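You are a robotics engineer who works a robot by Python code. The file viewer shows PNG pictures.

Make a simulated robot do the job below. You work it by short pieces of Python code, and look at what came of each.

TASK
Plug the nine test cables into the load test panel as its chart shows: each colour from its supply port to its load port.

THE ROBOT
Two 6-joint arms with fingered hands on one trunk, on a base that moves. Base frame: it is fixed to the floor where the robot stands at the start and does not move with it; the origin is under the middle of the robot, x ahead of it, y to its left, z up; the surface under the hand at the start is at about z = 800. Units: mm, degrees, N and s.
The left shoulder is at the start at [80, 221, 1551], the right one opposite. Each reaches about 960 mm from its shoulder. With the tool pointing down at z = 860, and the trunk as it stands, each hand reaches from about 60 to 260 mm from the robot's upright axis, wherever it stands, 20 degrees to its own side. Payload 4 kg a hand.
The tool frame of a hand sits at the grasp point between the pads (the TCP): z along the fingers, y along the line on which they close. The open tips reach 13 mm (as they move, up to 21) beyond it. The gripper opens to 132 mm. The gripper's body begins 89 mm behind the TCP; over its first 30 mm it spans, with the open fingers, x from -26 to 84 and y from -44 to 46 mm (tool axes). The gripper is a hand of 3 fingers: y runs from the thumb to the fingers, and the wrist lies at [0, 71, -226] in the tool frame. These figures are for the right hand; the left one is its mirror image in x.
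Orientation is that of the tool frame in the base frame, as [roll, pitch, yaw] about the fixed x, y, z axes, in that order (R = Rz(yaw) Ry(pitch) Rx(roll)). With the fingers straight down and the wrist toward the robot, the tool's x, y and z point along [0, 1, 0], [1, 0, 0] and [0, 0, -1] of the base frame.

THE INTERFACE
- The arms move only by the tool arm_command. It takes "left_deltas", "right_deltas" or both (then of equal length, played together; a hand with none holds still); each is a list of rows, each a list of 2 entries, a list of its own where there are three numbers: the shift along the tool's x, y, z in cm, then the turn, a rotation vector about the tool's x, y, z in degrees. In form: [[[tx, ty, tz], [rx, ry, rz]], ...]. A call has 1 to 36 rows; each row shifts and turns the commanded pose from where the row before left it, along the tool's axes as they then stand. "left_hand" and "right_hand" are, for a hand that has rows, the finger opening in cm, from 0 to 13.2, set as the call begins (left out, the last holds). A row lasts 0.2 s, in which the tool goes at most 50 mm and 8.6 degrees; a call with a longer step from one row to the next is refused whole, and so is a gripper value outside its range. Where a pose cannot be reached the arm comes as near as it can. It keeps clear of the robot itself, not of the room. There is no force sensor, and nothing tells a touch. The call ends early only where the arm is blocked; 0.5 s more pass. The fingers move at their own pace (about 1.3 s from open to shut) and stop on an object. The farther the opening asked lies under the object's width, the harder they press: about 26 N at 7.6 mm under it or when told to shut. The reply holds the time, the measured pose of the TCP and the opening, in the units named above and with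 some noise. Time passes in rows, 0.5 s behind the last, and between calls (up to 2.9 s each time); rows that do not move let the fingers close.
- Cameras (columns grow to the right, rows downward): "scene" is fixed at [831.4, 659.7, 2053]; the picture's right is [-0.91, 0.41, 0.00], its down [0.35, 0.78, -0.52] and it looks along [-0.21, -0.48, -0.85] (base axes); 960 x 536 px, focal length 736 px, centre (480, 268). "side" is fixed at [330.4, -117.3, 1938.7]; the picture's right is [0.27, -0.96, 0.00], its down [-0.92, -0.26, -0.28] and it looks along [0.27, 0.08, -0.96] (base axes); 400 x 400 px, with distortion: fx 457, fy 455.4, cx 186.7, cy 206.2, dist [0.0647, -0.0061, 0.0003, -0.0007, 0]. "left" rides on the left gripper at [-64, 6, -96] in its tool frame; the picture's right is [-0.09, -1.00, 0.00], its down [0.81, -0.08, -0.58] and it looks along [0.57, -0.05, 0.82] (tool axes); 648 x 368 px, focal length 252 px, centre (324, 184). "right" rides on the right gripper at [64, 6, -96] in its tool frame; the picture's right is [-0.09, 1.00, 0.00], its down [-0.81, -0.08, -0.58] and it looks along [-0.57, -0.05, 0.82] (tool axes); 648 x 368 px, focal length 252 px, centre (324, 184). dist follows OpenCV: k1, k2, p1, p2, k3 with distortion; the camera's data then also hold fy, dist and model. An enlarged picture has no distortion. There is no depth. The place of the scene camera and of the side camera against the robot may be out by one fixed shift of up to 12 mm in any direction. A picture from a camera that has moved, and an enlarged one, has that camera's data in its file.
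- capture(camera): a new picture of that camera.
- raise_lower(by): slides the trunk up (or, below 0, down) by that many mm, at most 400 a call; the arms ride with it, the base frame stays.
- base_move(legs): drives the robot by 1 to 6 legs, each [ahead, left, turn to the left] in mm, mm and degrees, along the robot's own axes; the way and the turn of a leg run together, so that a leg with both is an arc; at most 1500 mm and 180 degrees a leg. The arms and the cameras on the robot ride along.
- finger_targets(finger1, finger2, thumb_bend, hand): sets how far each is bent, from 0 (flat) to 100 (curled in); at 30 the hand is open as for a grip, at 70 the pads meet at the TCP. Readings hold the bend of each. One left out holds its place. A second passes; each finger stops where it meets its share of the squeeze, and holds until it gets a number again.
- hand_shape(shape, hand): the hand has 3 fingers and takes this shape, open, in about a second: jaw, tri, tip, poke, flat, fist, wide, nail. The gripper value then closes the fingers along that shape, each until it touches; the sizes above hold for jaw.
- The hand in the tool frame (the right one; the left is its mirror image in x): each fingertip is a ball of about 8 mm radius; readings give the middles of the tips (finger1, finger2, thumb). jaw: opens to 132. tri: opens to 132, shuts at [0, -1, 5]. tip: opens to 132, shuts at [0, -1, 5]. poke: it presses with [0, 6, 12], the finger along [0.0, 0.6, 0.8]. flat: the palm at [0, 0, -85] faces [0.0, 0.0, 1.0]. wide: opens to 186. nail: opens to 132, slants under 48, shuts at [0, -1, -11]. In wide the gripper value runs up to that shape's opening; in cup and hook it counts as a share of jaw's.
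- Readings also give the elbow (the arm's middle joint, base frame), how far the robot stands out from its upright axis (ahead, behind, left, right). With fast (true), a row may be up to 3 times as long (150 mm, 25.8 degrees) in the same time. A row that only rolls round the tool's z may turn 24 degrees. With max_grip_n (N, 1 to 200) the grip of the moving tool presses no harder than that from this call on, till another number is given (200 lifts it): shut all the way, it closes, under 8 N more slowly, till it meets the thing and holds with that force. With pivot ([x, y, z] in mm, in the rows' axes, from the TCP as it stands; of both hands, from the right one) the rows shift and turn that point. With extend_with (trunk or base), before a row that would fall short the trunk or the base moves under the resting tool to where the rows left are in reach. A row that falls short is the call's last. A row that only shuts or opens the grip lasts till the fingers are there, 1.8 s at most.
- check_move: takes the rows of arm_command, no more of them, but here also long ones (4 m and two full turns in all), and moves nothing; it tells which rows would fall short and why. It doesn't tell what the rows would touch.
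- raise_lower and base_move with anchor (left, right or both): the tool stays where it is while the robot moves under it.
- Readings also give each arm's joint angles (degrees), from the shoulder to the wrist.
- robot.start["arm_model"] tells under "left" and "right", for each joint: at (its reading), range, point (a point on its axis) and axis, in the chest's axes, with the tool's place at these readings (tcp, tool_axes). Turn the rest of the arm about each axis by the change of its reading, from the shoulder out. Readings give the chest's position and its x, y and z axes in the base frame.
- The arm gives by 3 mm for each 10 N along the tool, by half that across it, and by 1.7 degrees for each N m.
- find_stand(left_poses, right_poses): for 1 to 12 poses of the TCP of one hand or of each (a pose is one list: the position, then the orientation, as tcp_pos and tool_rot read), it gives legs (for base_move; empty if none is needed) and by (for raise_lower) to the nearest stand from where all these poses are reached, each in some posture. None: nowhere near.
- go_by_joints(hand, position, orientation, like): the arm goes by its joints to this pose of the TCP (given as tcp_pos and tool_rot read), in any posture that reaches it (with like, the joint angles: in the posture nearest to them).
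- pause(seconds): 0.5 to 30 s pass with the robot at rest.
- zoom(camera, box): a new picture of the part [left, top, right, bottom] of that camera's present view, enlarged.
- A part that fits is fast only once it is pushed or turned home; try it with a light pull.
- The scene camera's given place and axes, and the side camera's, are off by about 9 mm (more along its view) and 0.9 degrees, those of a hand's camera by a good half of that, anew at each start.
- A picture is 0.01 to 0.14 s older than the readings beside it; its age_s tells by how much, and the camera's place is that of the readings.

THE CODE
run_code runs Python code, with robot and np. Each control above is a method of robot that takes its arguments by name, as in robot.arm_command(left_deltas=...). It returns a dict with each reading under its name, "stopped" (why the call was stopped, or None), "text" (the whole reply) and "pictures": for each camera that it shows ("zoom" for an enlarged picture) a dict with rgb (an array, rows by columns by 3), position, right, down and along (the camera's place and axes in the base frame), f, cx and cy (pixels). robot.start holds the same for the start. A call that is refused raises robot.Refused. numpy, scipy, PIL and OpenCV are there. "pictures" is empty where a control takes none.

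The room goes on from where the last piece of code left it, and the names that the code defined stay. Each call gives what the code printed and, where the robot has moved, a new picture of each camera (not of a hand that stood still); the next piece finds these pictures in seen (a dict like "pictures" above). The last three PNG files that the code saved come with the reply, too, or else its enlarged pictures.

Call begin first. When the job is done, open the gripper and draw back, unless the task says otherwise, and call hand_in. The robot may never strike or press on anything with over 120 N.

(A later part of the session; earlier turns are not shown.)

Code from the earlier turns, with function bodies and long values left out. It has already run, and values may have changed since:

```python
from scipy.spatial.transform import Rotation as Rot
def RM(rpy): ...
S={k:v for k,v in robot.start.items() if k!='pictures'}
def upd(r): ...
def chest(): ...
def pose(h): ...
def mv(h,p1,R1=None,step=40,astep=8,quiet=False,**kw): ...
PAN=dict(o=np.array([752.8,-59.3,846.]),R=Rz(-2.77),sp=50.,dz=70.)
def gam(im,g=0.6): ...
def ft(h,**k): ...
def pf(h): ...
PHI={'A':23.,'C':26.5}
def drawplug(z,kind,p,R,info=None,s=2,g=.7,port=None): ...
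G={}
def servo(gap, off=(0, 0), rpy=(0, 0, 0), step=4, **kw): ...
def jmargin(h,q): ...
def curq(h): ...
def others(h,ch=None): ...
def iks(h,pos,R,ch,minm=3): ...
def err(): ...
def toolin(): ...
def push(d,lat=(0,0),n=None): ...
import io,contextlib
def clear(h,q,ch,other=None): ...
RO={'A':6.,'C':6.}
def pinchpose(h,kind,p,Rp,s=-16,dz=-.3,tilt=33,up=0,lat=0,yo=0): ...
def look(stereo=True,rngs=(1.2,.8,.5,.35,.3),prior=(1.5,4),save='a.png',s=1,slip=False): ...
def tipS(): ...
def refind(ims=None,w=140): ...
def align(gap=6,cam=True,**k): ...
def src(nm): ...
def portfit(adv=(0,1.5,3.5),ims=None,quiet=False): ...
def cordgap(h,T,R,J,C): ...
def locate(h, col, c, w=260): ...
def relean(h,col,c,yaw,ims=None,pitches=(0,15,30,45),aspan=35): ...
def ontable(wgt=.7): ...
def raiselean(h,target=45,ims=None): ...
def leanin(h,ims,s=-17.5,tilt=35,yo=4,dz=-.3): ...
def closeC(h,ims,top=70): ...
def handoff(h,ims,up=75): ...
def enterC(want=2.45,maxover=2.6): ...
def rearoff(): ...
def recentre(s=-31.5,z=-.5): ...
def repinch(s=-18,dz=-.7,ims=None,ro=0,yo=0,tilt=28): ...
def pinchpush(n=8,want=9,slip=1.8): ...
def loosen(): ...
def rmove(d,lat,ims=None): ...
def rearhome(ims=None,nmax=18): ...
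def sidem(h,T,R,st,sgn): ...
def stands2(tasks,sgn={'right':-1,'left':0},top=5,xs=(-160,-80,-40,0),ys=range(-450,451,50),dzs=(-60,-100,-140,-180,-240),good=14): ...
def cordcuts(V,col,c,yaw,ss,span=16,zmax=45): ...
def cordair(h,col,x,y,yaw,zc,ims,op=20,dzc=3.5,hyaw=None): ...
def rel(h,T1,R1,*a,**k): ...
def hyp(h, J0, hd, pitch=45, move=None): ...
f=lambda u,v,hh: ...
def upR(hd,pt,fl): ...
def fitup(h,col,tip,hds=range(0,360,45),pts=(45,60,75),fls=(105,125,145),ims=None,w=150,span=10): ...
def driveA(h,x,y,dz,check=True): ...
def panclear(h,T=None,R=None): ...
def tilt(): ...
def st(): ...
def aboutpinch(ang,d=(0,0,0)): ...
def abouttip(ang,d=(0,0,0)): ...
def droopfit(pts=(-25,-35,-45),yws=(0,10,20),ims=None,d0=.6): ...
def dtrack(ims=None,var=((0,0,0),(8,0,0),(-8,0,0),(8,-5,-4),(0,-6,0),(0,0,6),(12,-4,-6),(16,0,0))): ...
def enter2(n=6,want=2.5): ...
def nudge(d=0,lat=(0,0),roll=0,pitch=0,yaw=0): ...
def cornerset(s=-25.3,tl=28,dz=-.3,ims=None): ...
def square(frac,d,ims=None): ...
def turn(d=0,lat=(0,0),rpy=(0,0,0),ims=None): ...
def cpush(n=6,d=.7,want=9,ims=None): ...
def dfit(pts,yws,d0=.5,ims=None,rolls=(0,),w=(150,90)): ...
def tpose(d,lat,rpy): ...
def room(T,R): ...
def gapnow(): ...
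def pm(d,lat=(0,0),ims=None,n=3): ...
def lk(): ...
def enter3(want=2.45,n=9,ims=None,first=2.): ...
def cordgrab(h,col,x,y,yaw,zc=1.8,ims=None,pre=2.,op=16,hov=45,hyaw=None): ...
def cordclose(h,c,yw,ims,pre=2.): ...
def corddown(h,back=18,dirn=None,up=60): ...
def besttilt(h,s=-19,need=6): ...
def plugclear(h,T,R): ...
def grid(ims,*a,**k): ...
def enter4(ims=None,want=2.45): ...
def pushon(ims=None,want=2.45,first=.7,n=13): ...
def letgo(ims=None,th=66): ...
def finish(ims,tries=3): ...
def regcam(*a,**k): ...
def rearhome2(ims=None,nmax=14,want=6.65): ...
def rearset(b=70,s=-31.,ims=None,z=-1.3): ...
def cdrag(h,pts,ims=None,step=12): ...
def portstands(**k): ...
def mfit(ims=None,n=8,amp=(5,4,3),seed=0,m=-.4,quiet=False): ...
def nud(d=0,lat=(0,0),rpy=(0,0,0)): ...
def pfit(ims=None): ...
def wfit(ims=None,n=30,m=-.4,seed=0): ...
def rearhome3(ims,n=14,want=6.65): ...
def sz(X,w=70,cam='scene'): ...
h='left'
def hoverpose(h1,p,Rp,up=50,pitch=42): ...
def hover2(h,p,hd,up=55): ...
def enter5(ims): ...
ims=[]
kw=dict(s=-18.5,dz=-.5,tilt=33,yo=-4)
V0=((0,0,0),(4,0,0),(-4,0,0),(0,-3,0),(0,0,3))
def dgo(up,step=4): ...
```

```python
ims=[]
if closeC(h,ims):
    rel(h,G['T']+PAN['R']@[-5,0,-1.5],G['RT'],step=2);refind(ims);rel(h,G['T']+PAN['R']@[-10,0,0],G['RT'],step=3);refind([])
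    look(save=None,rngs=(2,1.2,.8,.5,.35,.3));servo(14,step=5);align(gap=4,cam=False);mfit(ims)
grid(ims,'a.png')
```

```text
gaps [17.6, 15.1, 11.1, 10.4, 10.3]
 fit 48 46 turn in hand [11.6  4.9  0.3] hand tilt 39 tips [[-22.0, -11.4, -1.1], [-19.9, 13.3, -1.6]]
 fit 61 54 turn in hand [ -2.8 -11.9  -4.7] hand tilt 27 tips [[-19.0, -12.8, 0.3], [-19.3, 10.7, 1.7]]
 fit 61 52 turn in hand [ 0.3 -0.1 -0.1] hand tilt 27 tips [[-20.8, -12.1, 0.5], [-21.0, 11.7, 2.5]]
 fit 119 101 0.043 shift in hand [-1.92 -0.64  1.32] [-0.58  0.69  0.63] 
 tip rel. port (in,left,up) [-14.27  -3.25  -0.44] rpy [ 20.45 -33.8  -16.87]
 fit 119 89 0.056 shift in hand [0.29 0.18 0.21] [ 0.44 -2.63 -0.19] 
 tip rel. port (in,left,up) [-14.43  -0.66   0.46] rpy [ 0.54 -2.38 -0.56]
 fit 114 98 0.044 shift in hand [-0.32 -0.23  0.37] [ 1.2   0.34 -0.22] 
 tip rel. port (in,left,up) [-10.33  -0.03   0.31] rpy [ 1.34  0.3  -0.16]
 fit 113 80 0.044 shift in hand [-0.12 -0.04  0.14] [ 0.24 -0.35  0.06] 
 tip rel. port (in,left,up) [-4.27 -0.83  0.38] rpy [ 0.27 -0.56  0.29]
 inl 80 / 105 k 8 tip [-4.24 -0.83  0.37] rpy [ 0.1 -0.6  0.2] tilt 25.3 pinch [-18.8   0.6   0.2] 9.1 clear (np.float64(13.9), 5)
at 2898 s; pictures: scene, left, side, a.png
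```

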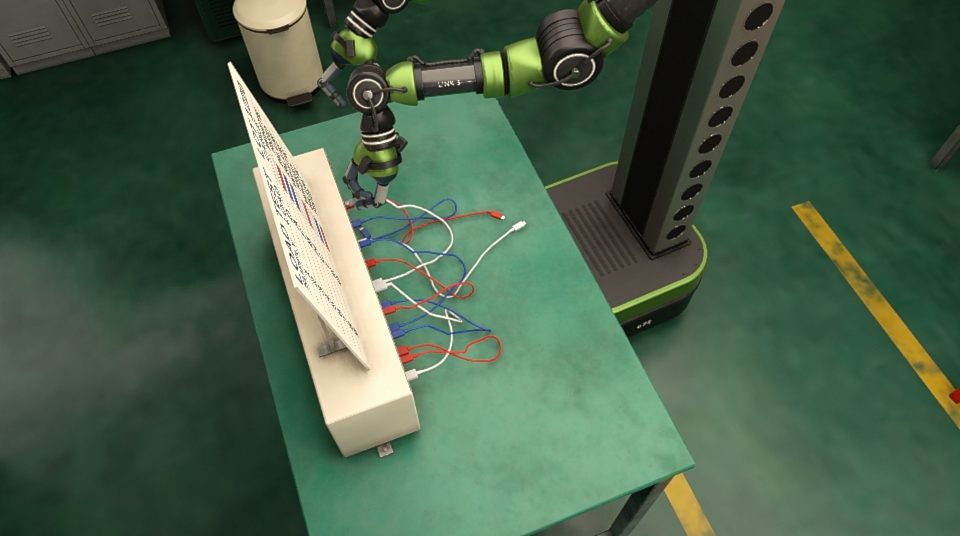

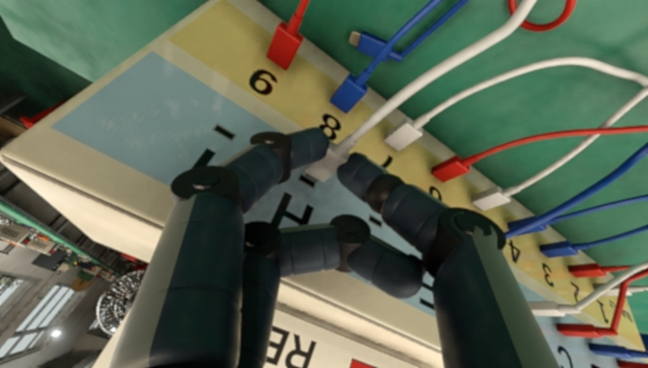

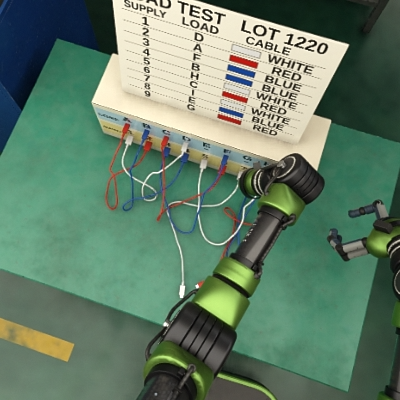

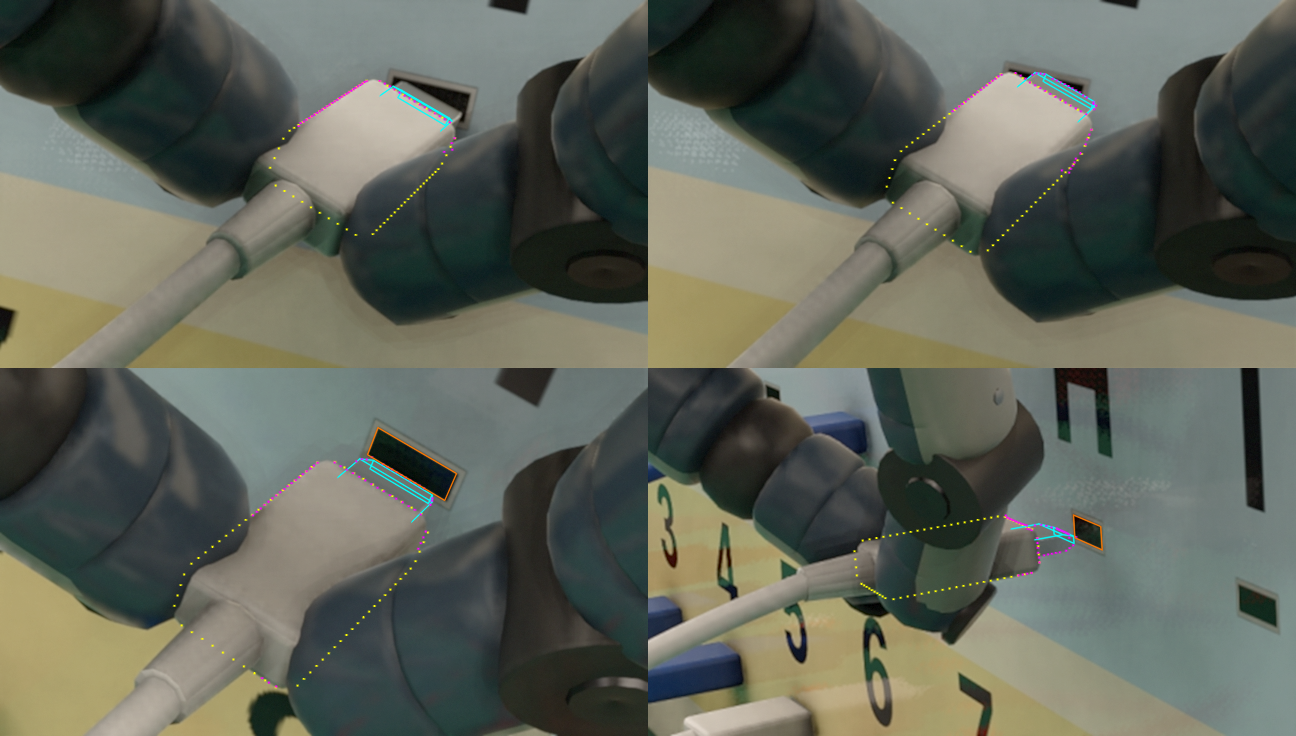

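```python
def settle(gap=22,up=28,pitch=12):
    h=G['h'];push(-gap-err()[0][0],(0,0),n=3);look(save=None);c=G['p']+G['R']@[6.5,0,0];Q=Rot.from_rotvec(PAN['R']@[0,pitch,0],degrees=True).as_matrix()
    T1,R1=c+Q@(G['T']-c)+[0,0,up],Q@G['RT'];pc=panclear(h,T1,R1);print(' clear',pc)
    if pc[0]>8: rel(h,T1,R1,step=6,astep=3)
    look(save=None);servo(gap-8,step=6);align(gap=4,cam=False)
settle();ims=[];mfit()
_pushon=pushon
def pushon(ims=None,want=2.45,first=.7,n=13):
    h=G['h']
    for k in range(n):
        e,a=err();d=first if k==0 else (1. if G['over']<2.6 else .6)
        lat=np.array([np.clip(a[2]*.1,-.4,.4)*(abs(a[2])>2.5),np.clip(-a[1]*.12,-.5,.5)*(abs(a[1])>1.5)])*(k>0);lat=np.clip(G['lat']+lat,-1.5,1.5)-G['lat']
        ro=np.clip(-a[0]*.25,-1.3,1.3)*(abs(a[0])>2.5);G['cum']+=d;G['lat']=G['lat']+lat
        with contextlib.redirect_stdout(io.StringIO()): e,a=turn(d,lat,(ro,0,0))
        G['over']=G['cum']-(toolin()-G['t0'])[0];t=tipS().mean(0)
        print(' cum %.1f over %.1f'%(G['cum'],G['over']),'tip',np.round(e,2),'rpy',np.round(a,1),'pinch',np.round(t,1),S[h+'_grip_width'],'inl',G['inf']['inl'])
        if e[0]>want or (e[0]>2.25 and G['over']>3.4) or t[0]>-13 or np.abs(a[1:]).max()>6 or G['over']>4.2 or S[h+'_grip_width']<7.6 or abs(t[2])>2.4 or G['inf']['inl']<28 or panclear(h)[0]<1.5: break
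    if ims is not None: ims+=[drawplug(z,'C',G['p'],G['R'],G['inf'],s=1) for z in G['zs']]
    return e[0]>2.25 and np.abs(a[1:]).max()<6 and G['inf']['inl']>=28
ok=enter5(ims);print(ok);grid(ims,'a.png')
import dis;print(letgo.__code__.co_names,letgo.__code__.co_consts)
```

```text
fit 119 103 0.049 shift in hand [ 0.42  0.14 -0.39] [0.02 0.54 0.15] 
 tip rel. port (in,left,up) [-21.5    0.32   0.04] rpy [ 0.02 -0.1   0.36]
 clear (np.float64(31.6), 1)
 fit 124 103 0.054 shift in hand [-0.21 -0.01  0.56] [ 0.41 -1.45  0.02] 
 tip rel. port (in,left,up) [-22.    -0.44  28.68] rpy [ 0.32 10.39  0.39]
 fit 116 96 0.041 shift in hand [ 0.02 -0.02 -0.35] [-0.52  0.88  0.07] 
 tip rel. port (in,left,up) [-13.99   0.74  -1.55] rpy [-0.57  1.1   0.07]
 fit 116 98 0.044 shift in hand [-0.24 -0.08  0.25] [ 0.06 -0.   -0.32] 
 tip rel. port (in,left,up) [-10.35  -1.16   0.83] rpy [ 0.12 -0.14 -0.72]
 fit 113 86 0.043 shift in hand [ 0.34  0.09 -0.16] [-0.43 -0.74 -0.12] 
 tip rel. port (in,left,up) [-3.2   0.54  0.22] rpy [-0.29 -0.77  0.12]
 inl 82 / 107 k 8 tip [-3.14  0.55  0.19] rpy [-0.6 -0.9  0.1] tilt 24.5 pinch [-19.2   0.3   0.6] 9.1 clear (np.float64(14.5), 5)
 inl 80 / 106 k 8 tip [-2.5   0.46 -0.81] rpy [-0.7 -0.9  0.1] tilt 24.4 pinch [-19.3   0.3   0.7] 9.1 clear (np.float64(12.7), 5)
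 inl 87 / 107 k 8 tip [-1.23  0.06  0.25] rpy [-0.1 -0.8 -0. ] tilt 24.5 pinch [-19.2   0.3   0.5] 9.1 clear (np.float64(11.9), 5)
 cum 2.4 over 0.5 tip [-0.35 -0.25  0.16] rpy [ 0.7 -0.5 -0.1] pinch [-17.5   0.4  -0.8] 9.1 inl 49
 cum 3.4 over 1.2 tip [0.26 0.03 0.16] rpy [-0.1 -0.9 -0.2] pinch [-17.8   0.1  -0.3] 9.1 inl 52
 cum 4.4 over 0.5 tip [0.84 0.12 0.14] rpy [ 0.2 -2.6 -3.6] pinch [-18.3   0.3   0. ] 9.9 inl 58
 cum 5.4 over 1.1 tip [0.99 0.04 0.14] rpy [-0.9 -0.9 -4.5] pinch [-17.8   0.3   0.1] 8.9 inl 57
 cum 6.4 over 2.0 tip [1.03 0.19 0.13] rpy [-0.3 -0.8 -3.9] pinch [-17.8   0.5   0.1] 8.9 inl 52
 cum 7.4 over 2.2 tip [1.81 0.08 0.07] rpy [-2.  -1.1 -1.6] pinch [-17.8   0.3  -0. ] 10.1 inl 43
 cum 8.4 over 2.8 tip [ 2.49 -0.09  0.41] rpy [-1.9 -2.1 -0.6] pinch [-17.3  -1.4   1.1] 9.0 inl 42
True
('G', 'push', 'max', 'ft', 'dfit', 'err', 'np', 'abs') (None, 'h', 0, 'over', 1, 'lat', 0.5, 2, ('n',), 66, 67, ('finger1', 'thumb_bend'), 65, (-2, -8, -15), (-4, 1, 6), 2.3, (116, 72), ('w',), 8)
at 2913 s; pictures: scene, left, side, a.png
```

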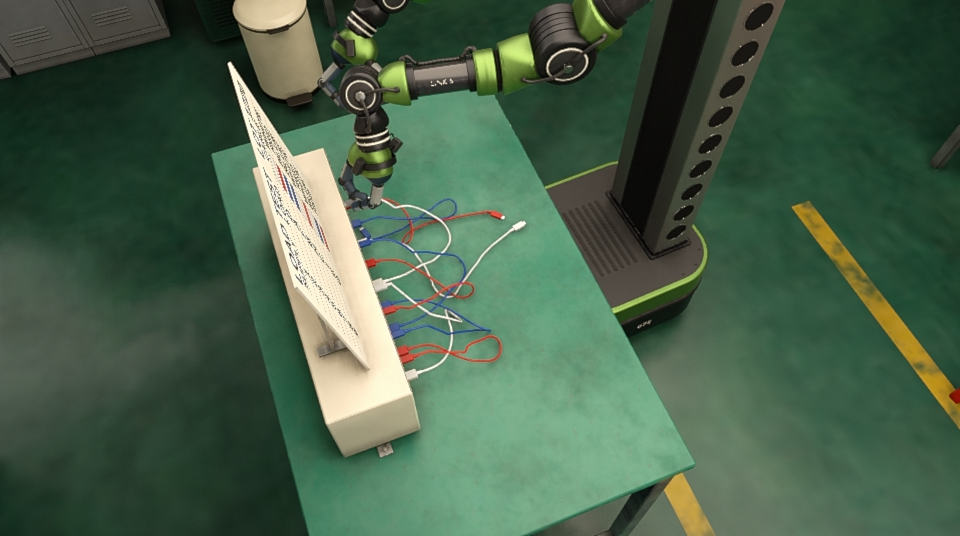

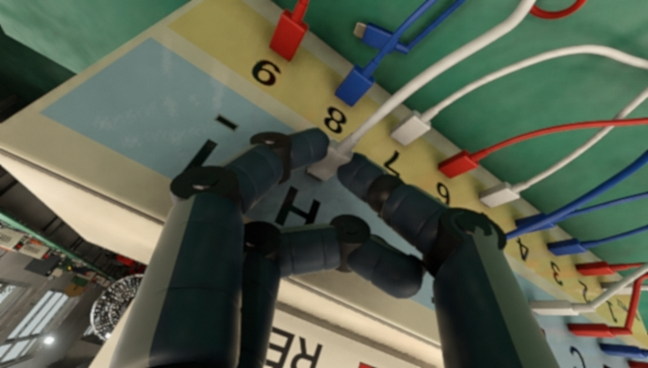

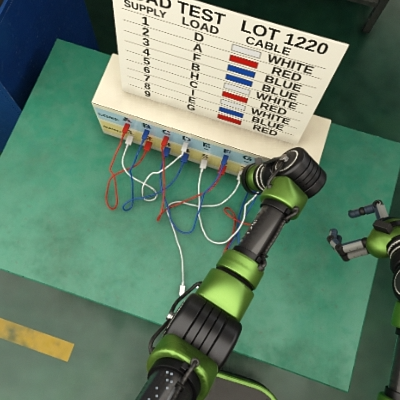

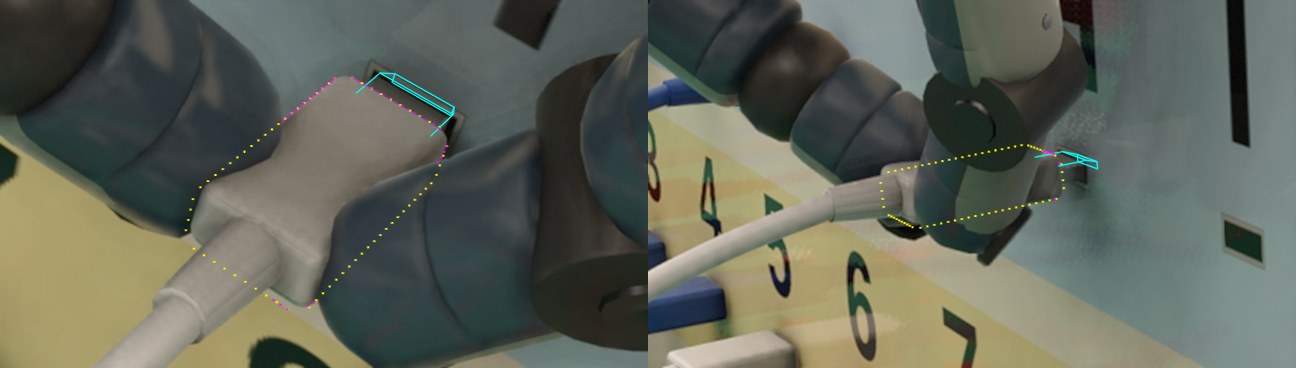

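```python
ims=[];ok=pushon(None,9,.6,n=1);e,a=wfit(n=10)
if e[0]>2.2 and S[h+'_grip_width']>8: ok=letgo(ims,67);print(ok)
grid(ims,'a.png')
```

```text
cum 9.0 over 3.3 tip [ 2.53 -0.16  0.41] rpy [-2.2 -2.4 -0.4] pinch [-17.2  -1.4   1. ] 9.0 inl 41
   46 42 [ 2.46 -0.19  0.37] [-2.1 -2.1 -0.4]
   46 42 [ 2.75 -0.09  0.24] [-2.3 -2.5 -0.4]
   46 41 [ 2.73 -0.09  0.23] [-1.9 -2.4 -0.4]
   46 41 [ 2.69 -0.09  0.25] [-1.9 -2.4 -0.3]
   46 41 [ 2.69 -0.1   0.25] [-1.9 -2.4 -0.4]
 tip [ 2.46 -0.19  0.37] rpy [-2.1 -2.1 -0.4] tilt 22.9 pinch [-17.1  -1.3   0.9] 9.0 clear (np.float64(6.8), 5)
 inl 72 tip [ 3.62  0.48 -0.79] rpy [-0.4 -4.5 -4.1] tips [[-13.8, -19.1, 3.3], [-20.1, 14.2, 2.4]]
True
at 2916 s; pictures: scene, left, side, a.png
```

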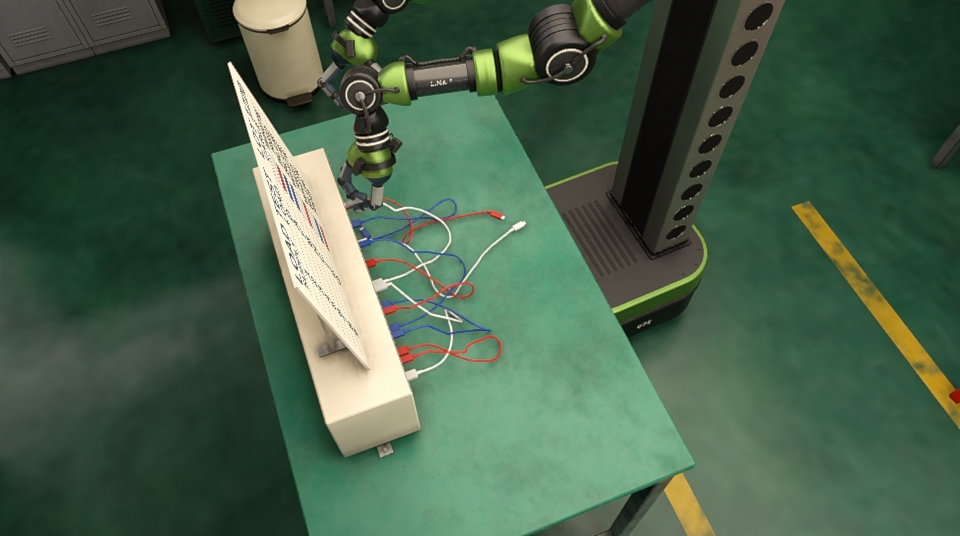

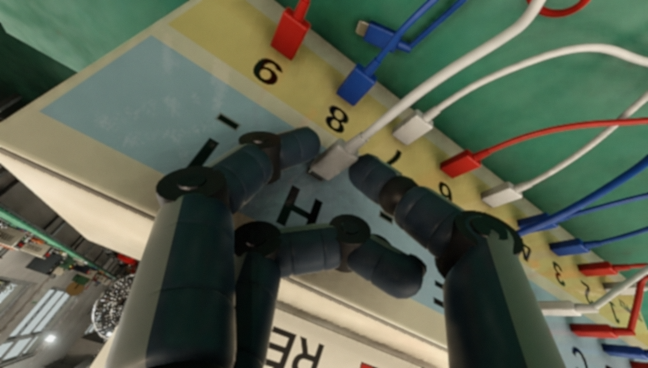

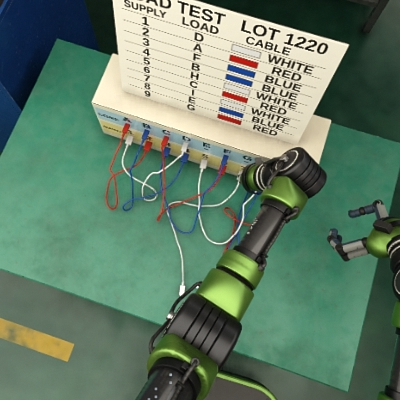

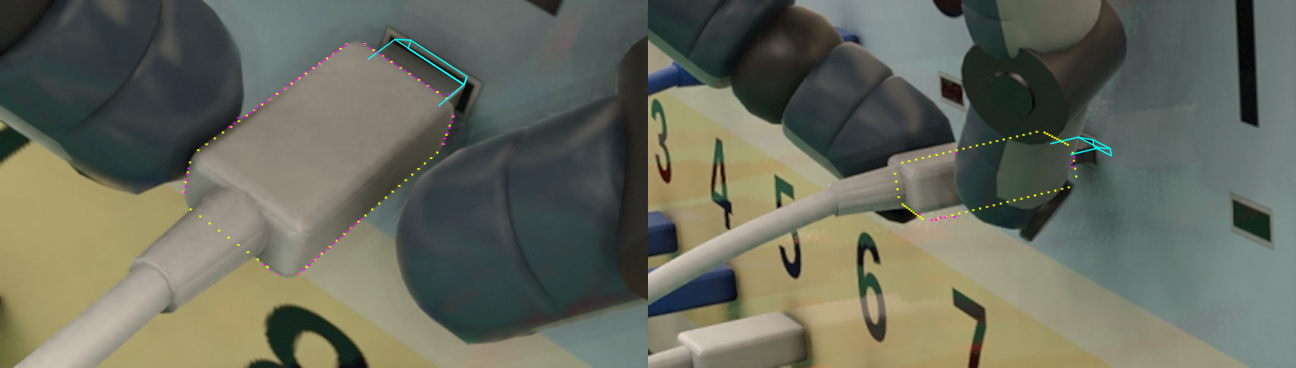

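```python
ims=[];push(-3,(1.5,0),n=2);portfit(adv=(0,-1));rearset(b=69,z=-1.5,ims=ims);pf(h);grid(ims,'a.png')
```

```text
inl 69 tip [ 2.31  0.35 -0.23] rpy [ 0.7 -8.4 -5. ] tips [[-15.2, -18.1, 5.0], [-22.1, 15.1, 3.9]]
 inl 56 tip [-0.81 -0.73  0.88] rpy [ -4.1 -26.8  -6.9] tips [[-26.9, -8.2, 1.0], [-29.5, 13.4, 4.6]]
[70.0, 100.0, 69.0] [[-11.7, 8.9, 4.3], [12.1, -22.7, -44.0], [0.3, -9.6, 3.4]] 7.5 fingers
at 2923 s; pictures: scene, left, side, a.png
```

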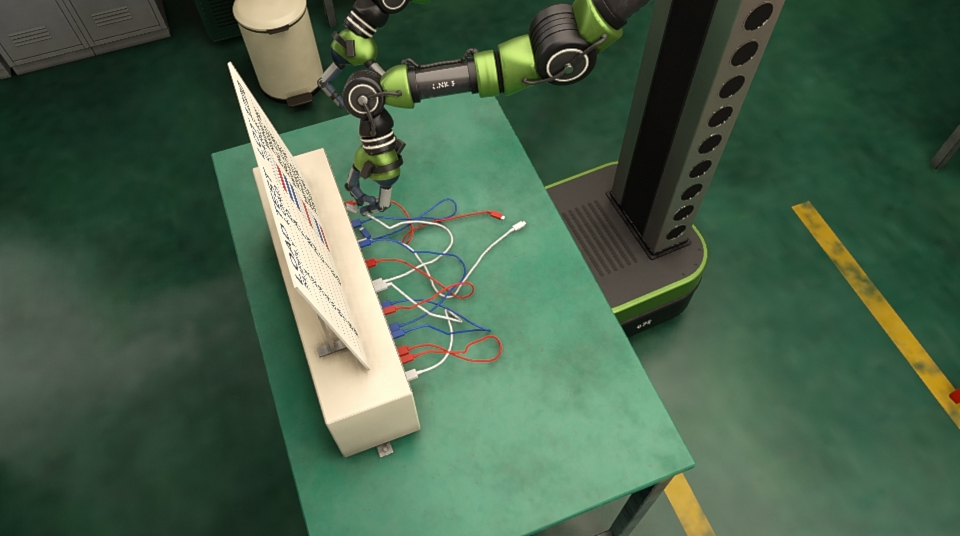

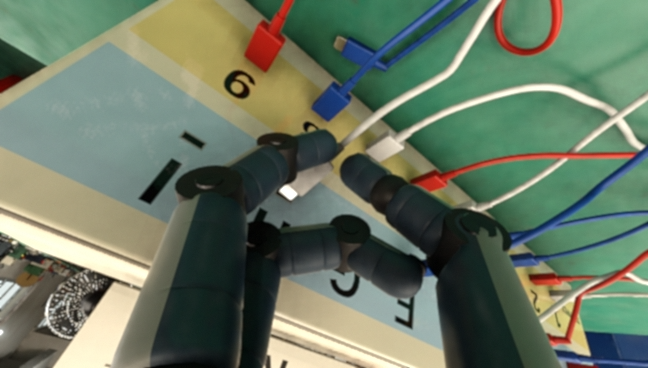

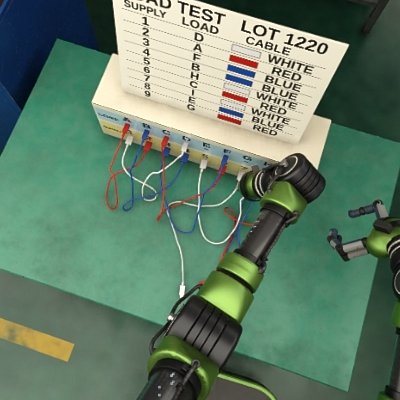

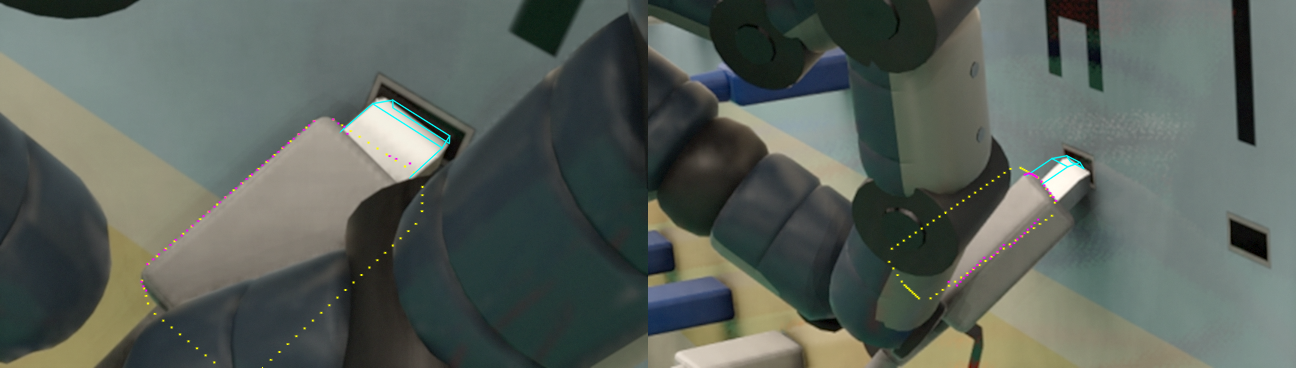

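```python
ims=[];ft(h,finger1=65,thumb_bend=65);push(-2,(0,5),n=2)
dfit((-30,-37,-44),(-14,-6,2),d0=1.,ims=None,rolls=(5,18),w=(130,80));dtrack(ims,var=((0,0,0),(6,0,0),(-6,0,0),(0,-4,0),(0,4,0),(0,0,4),(0,0,-4)))
kw=dict(s=-18.5,dz=-.5,tilt=35,yo=-4);T,R=pinchpose(h,'C',G['p'],G['R'],**kw);qs=iks(h,T,R,chest(),3)
print([round(jmargin(h,q)) for q in qs],qs and np.round(clear(h,qs[0],chest(),others(h,chest()))[:3]),qs and panclear(h,T,R))
if G['inf']['inl']>85 and qs and panclear(h,T,R)[0]>4 and np.abs(err()[0][1:]).max()<1:
    dgo(16);dgo(8);dgo(0,2)
    for k in range(2):
        t=tipS().mean(0)
        if abs(t[1])<.9 and abs(t[2]+.5)<.6 and abs(t[0]+18.5)<1.3: break
        rel(h,G['T']+G['R']@([-18.5,0,-.5]-t),G['RT'],step=1);dtrack(var=V0)
    dtrack(ims,var=V0)
grid(ims,'a.png')
```

```text
inl 98 tip [ 1.06 -0.07  0.07] rpy [ 13. -40. -16.] tips [[-19.5, -15.7, 16.9], [-33.2, 15.6, 18.4]]
 inl 109 tip [ 1.05 -0.08  0.06] rpy [ 11.7 -40.1 -16.1] tips [[-19.5, -16.2, 16.5], [-33.2, 15.1, 18.8]]
[27] [46.  6. 90.] (np.float64(6.2), 10)
 inl 126 tip [ 0.9  -0.07 -0.01] rpy [ 11.7 -40.  -15.9] tips [[-15.9, -16.5, 13.6], [-16.5, 17.6, 16.1]]
 inl 90 tip [ 0.69 -0.62  0.69] rpy [  8.1 -40.6 -16.9] tips [[-18.0, -16.2, 5.2], [-19.0, 17.6, 10.5]]
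 inl 99 tip [ 0.87 -0.23  0.53] rpy [  7.  -40.1 -15.9] tips [[-17.9, -16.6, -1.4], [-18.2, 17.5, 1.4]]
 inl 101 tip [ 0.86 -0.21  0.5 ] rpy [  6.9 -40.  -15.8] tips [[-17.9, -16.6, -1.5], [-18.2, 17.5, 1.4]]
at 2930 s; pictures: scene, left, side, a.png
```

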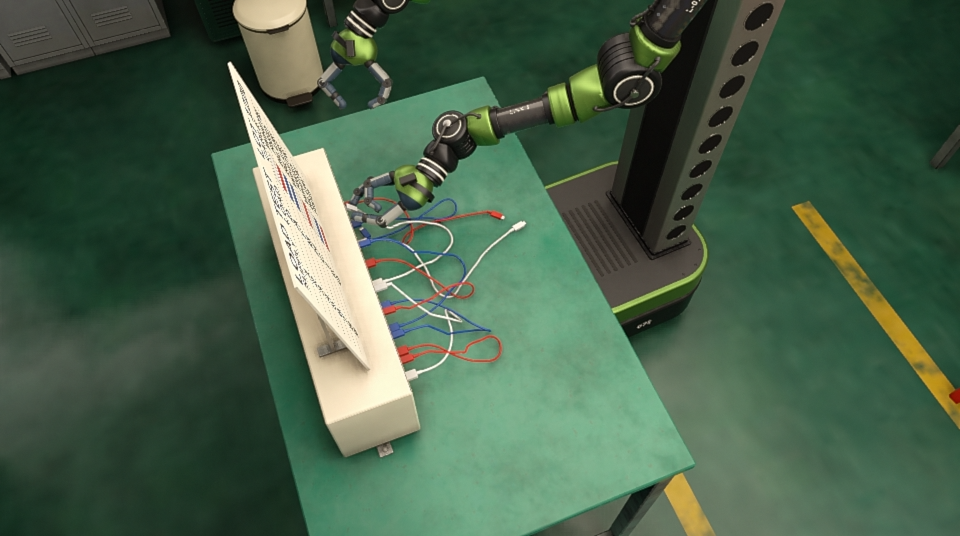

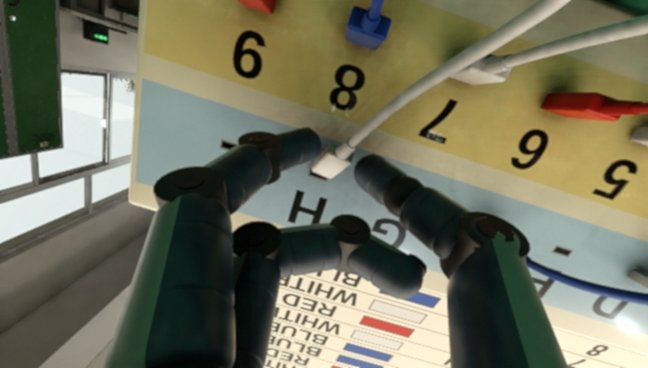

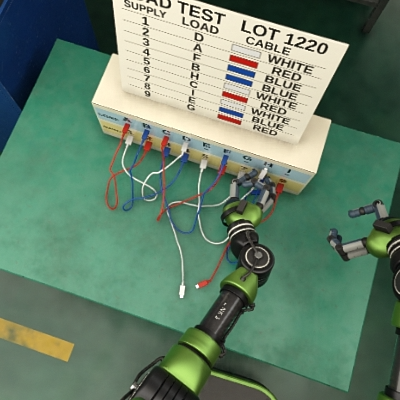

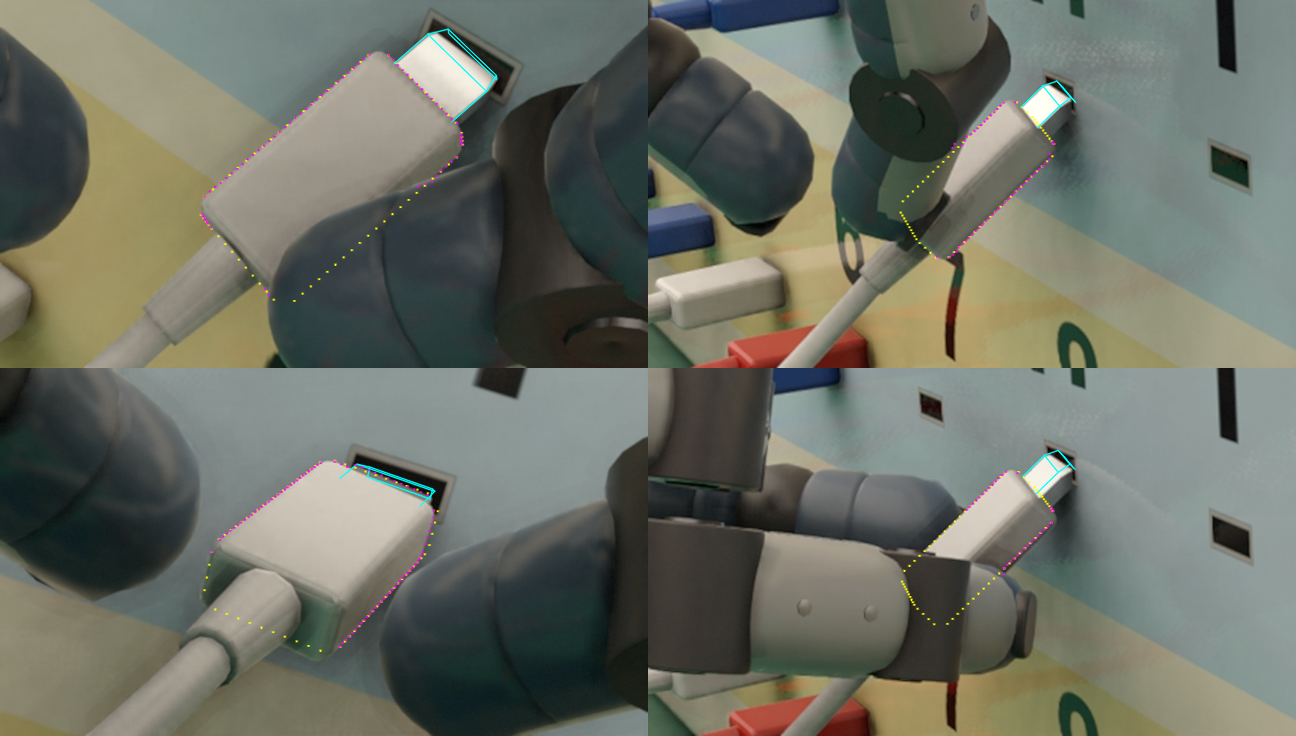

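```python
ims=[];rel(h,G['T']-G['R'][:,2]*.8,G['RT'],step=1);dtrack(var=V0)
if closeC(h,ims):
    rel(h,G['T']+PAN['R']@[-5,0,-1.5],G['RT'],step=2);refind(ims);rel(h,G['T']+PAN['R']@[-10,0,0],G['RT'],step=3);refind([])
    look(save=None,rngs=(2,1.2,.8,.5,.35,.3));servo(25,step=5);look(save=None,rngs=(2,1.2,.8,.5,.35,.3))
    ims+=[drawplug(z,'C',G['p'],G['R'],G['inf'],s=1) for z in G['zs']]
grid(ims,'a.png');pf(h);print(tilt())
```

```text
inl 105 tip [ 0.9  -0.17  0.45] rpy [  6.8 -39.8 -15.7] tips [[-18.2, -16.6, -2.8], [-18.4, 17.5, -0.0]]
 gaps [17.7, 14.9, 11.4, 10.0, 9.0]
 fit 76 58 turn in hand [ 2.9 13.   9.7] hand tilt 48 tips [[-20.3, -9.4, -8.6], [-13.8, 13.9, -4.0]]
 fit 83 75 turn in hand [11.5 -1.7 -0.6] hand tilt 46 tips [[-20.7, -11.5, -6.0], [-15.4, 12.7, -6.1]]
 fit 86 75 turn in hand [0.3 2.8 0.8] hand tilt 49 tips [[-22.4, -10.9, -6.3], [-16.3, 12.7, -6.7]]
 fit 110 81 0.033 shift in hand [ 0.96  0.03 -0.18] [0.21 0.57 0.12] 
 tip rel. port (in,left,up) [-9.4   0.46 -1.21] rpy [ 14.05 -26.22  -1.82]
 fit 101 46 0.039 shift in hand [ 0.34 -0.91  2.33] [ -2.3  -17.18  -7.24] 
 tip rel. port (in,left,up) [-25.58  -1.38   3.31] rpy [ -1.04 -17.62  -7.39]
[68.0, 100.0, 70.0] [[-12.9, 11.0, 5.8], [12.1, -22.7, -44.0], [-0.4, -9.9, 4.9]] 9.0 fingers
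34.9
at 2945 s; pictures: scene, left, side, a.png
```

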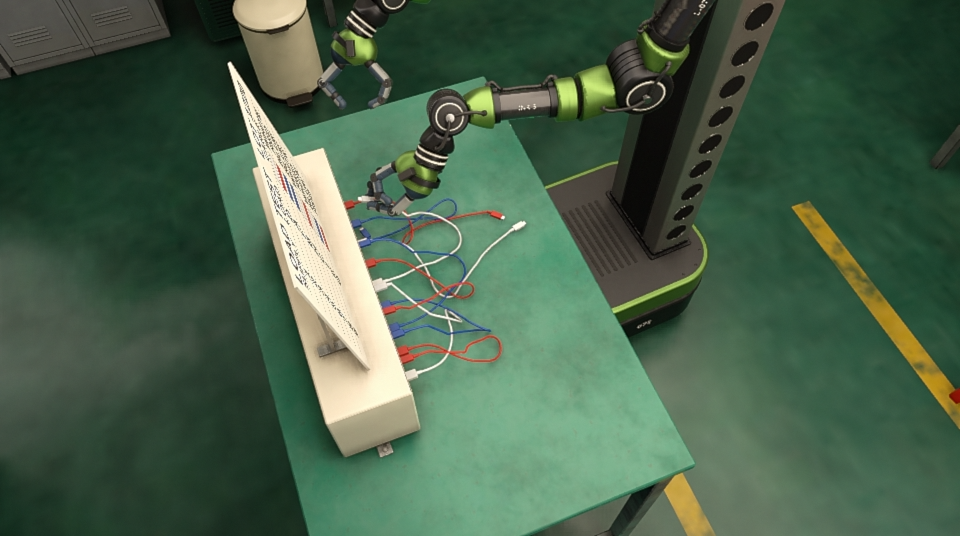

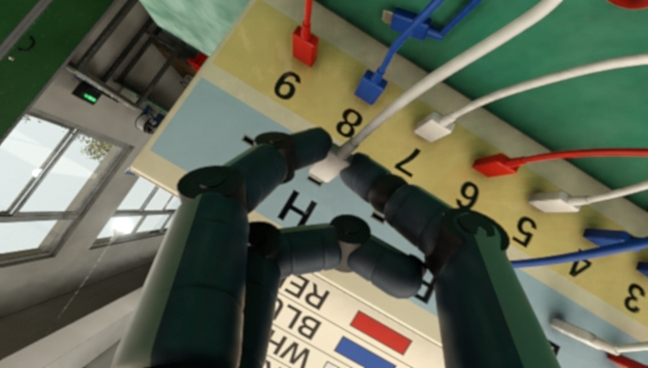

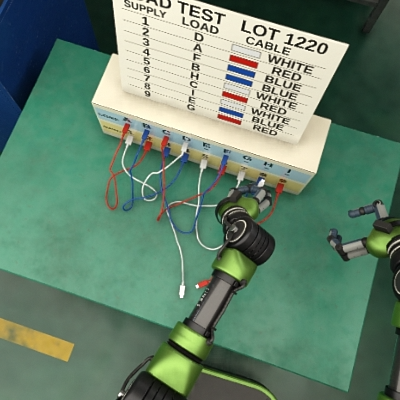

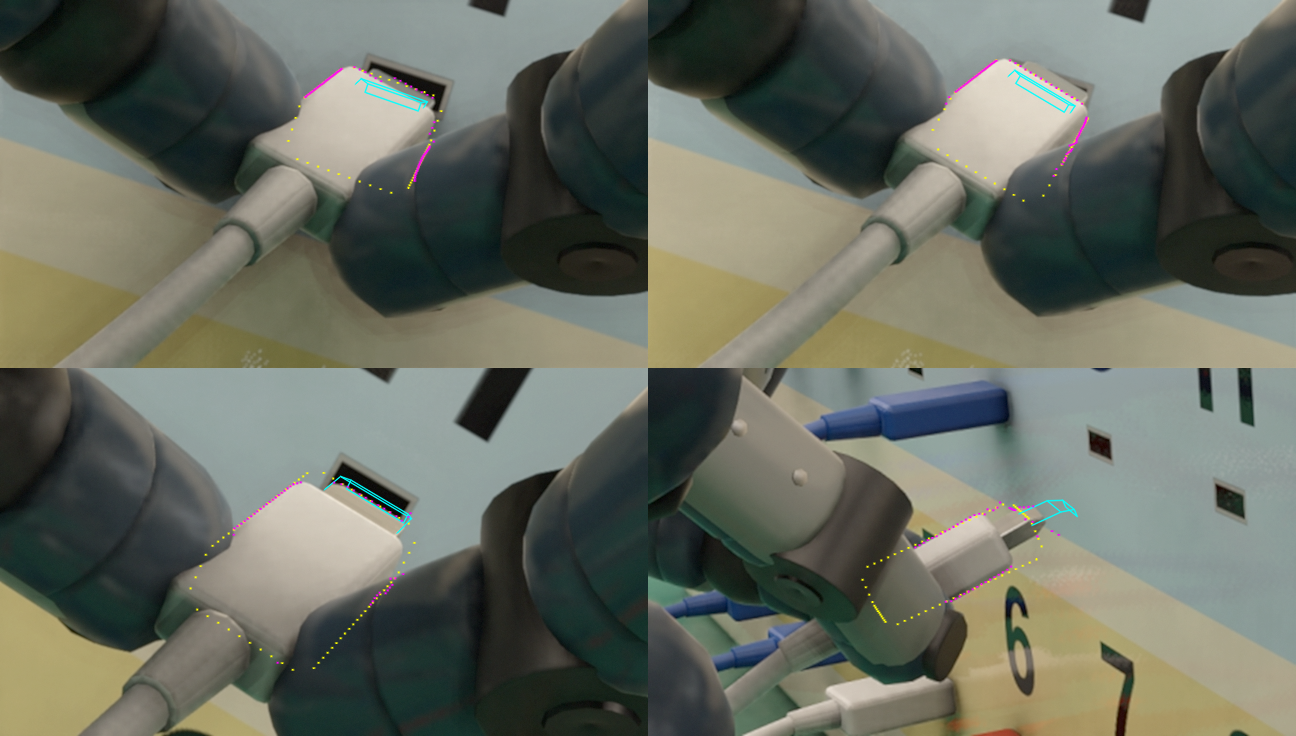

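```python
def nominal(tl=29):
    T,R=pinchpose(h,'C',np.zeros(3),np.eye(3),s=-18.5,dz=0,tilt=tl,yo=-4);Q=RM([11,0,-3]);c=np.array([-18.5,0,0])
    G['pt']=R.T@(c-Q@c-T);G['Rt']=R.T@Q
ims=[];nominal();mfit(n=20,amp=(7,7,5));mfit(ims,n=8);grid(ims,'a.png')
```

```text
inl 125 / 137 k 20 tip [-30.17  -1.25   3.19] rpy [ -1.  -23.4  -9.8] tilt 29.4 pinch [-18.2  -1.2  -1.1] 9.0 clear (np.float64(40.1), 10)
 inl 124 / 136 k 8 tip [-30.18  -1.24   3.19] rpy [ -1.  -23.4  -9.7] tilt 29.4 pinch [-18.1  -1.2  -1.2] 9.0 clear (np.float64(40.1), 10)
at 2945 s; pictures: a.png
```

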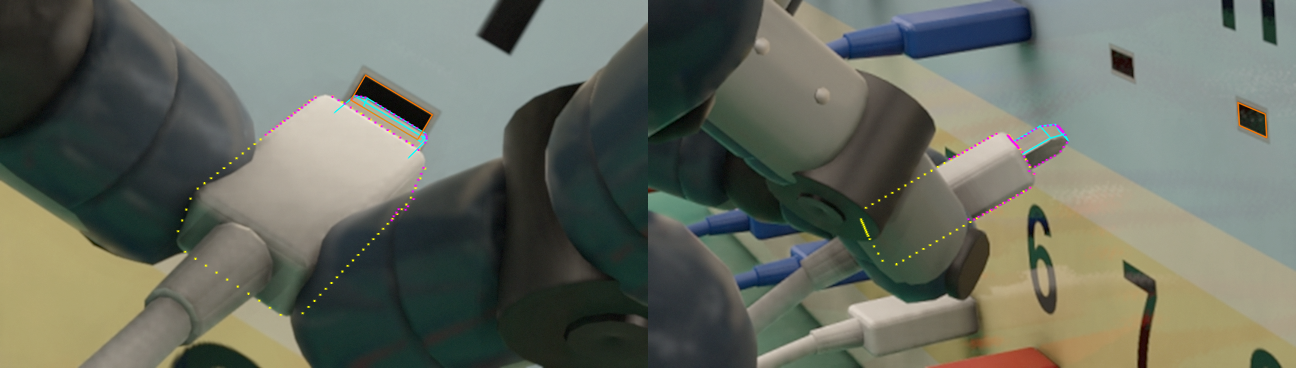

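```python
def settle(gap=40,up=70,pitch=18,lat=-22):
    h=G['h'];servo(gap,step=6);mfit(n=3);c=G['p']+G['R']@[6.5,0,0];Q=Rot.from_rotvec(PAN['R']@[0,pitch,0],degrees=True).as_matrix();T0,R0=G['T'].copy(),G['RT'].copy()
    for f in(1,.8,.6,.4):
        Qf=Rot.from_rotvec(Rot.from_matrix(Q).as_rotvec()*f).as_matrix();T1,R1=c+Qf@(T0-c)+np.array([0,lat,up])*f,Qf@R0;qs=iks(h,T1,R1,chest(),5)
        if qs:
            cl=clear(h,qs[0],chest(),others(h,chest()));print(' clear',f,np.round(cl[:3]))
            if cl[1]>15 and cl[2]>15: rel(h,T1,R1,step=10,astep=3);upd(robot.pause(seconds=1.5));mv(h,T0+[0,0,6],R0,step=10,astep=3,quiet=True);break
    G['T'],G['RT']=pose(h);mfit(n=4);servo(12,step=6);mfit(n=3);servo(4,step=3);mfit(n=6)
settle();ims=[];ok=enter5(ims);print(ok);grid(ims,'a.png')
```

```text
inl 100 / 127 k 3 tip [-41.17  -0.06   0.82] rpy [ 0.4  0.4 -0. ] tilt 29.7 pinch [-18.   -1.   -1.6] 9.0 clear (np.float64(54.0), 5)
 clear 0.8 [164.  52. 118.]
 inl 98 / 123 k 4 tip [-41.07  -0.53   7.22] rpy [ 0.5 -0.4 -0.4] tilt 28.7 pinch [-18.6  -1.3  -1. ] 9.0 clear (np.float64(54.1), 5)
 inl 93 / 112 k 3 tip [-12.28   0.21   0.19] rpy [-0.1  0.   0.1] tilt 28.9 pinch [-17.8  -1.   -1.6] 9.0 clear (np.float64(24.3), 5)
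 inl 85 / 107 k 6 tip [-3.49 -0.39 -0.02] rpy [-0.6 -0.7 -0. ] tilt 28.1 pinch [-18.   -1.1  -1.2] 9.0 clear (np.float64(15.0), 5)
 inl 85 / 106 k 8 tip [-1.9   0.07  0.04] rpy [-0.4 -0.7 -0.3] tilt 28.2 pinch [-18.1  -1.2  -1.2] 9.0 clear (np.float64(13.8), 5)
 inl 95 / 110 k 8 tip [-1.76  0.27 -0.06] rpy [-0.5 -0.8 -0.6] tilt 28.1 pinch [-18.1  -1.3  -1.2] 9.0 clear (np.float64(13.7), 5)
 inl 90 / 109 k 8 tip [-0.95  0.15  0.13] rpy [-0.3 -1.7 -0.1] tilt 27.2 pinch [-18.   -1.2  -1.3] 9.3 clear (np.float64(12.9), 5)
 cum 2.1 over 1.0 tip [-0.09  0.08  0.19] rpy [-0.  -1.9  0.8] pinch [-17.7  -1.2  -1.3] 9.3 inl 55
 cum 3.1 over 0.4 tip [ 0.62 -0.09  0.29] rpy [-3.6  1.3 -0.9] pinch [-16.8  -0.2  -1.6] 9.3 inl 54
 cum 4.1 over 0.9 tip [ 1.12 -0.17  0.29] rpy [-2.8  0.4 -0.6] pinch [-16.4  -0.2  -1.4] 9.8 inl 49
 cum 5.1 over 0.9 tip [ 1.21 -0.39  0.29] rpy [-4.1 -1.8 -3.1] pinch [-15.8   0.1  -1. ] 9.9 inl 50
 cum 6.1 over 1.9 tip [ 1.33 -0.4   0.24] rpy [-3.2 -2.6 -2.8] pinch [-15.3  -0.5  -1.9] 8.9 inl 40
 cum 7.1 over 1.0 tip [ 2.07 -0.25  0.03] rpy [ 1.7  1.7 -3.4] pinch [-14.9  -0.4  -1.7] 9.8 inl 39
 cum 8.1 over 2.1 tip [ 2.82 -0.14 -0.22] rpy [ 2.3 -0.2 -1.4] pinch [-15.2  -0.9   0.1] 8.9 inl 40
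True
at 2963 s; pictures: scene, left, side, a.png
```

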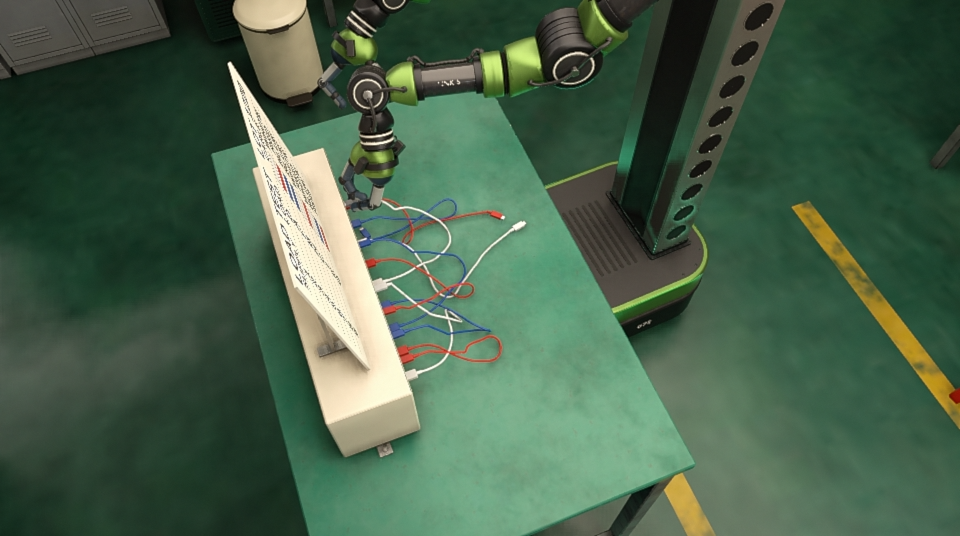

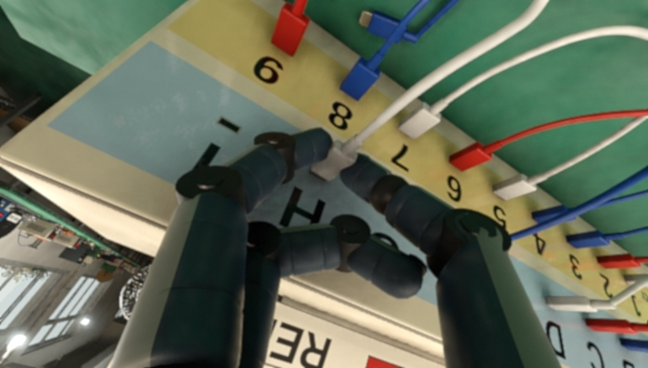

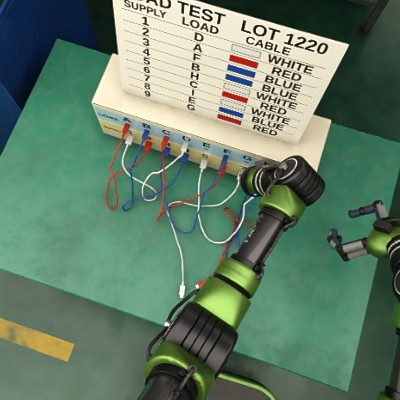

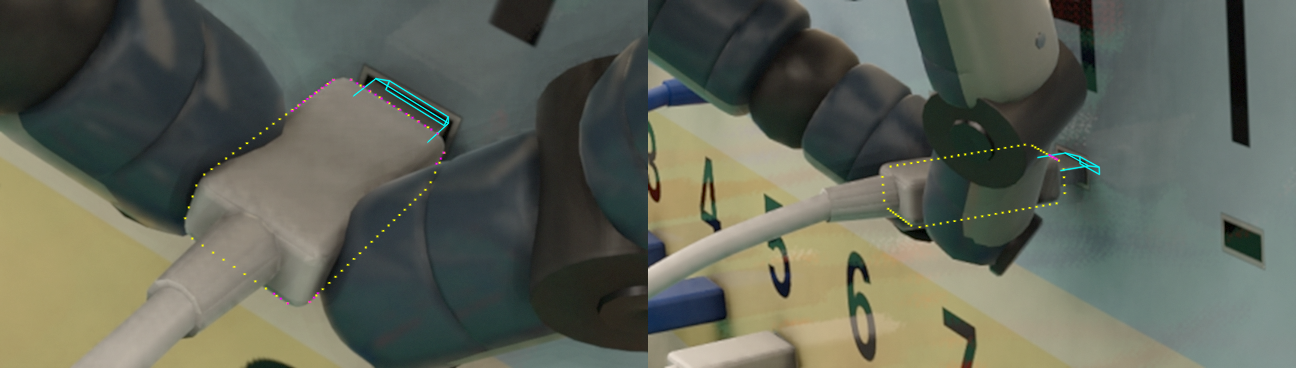

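```python
ims=[]
for k in range(3):
    ok=pushon(None,9,.7,n=1)
    if G['over']>3.2 or S[h+'_grip_width']<8.2 or tipS().mean(0)[0]>-13.8: break
e,a=wfit(ims,n=10);grid(ims,'a.png')
```

```text
cum 8.8 over 2.4 tip [ 3.59 -0.02 -0.47] rpy [ 2.5 -1.1 -1.2] pinch [-15.5  -1.    0.5] 8.9 inl 39
 cum 9.5 over 2.6 tip [ 3.74 -0.17 -0.37] rpy [ 1.6 -0.1 -1.4] pinch [-15.1  -1.    0.3] 8.9 inl 35
 cum 10.2 over 3.1 tip [ 3.88 -0.14 -0.4 ] rpy [ 1.8 -0.5 -2. ] pinch [-15.1  -1.    0.4] 8.9 inl 38
   42 35 [ 4.36  0.06 -0.89] [ 2.3  0.5 -1.6]
   42 35 [ 3.93 -0.09 -0.67] [ 2.   0.8 -1.6]
   42 35 [ 3.94 -0.09 -0.66] [ 1.8  0.7 -1.7]
   42 34 [ 4.32  0.05 -0.87] [ 2.3  0.5 -1.6]
   42 34 [ 4.25  0.02 -0.83] [ 2.2  0.5 -1.6]
 tip [ 4.36  0.06 -0.89] rpy [ 2.3  0.5 -1.6] tilt 28.8 pinch [-15.6  -1.    0.5] 8.9 clear (np.float64(5.1), 5)
at 2965 s; pictures: scene, side, a.png
```

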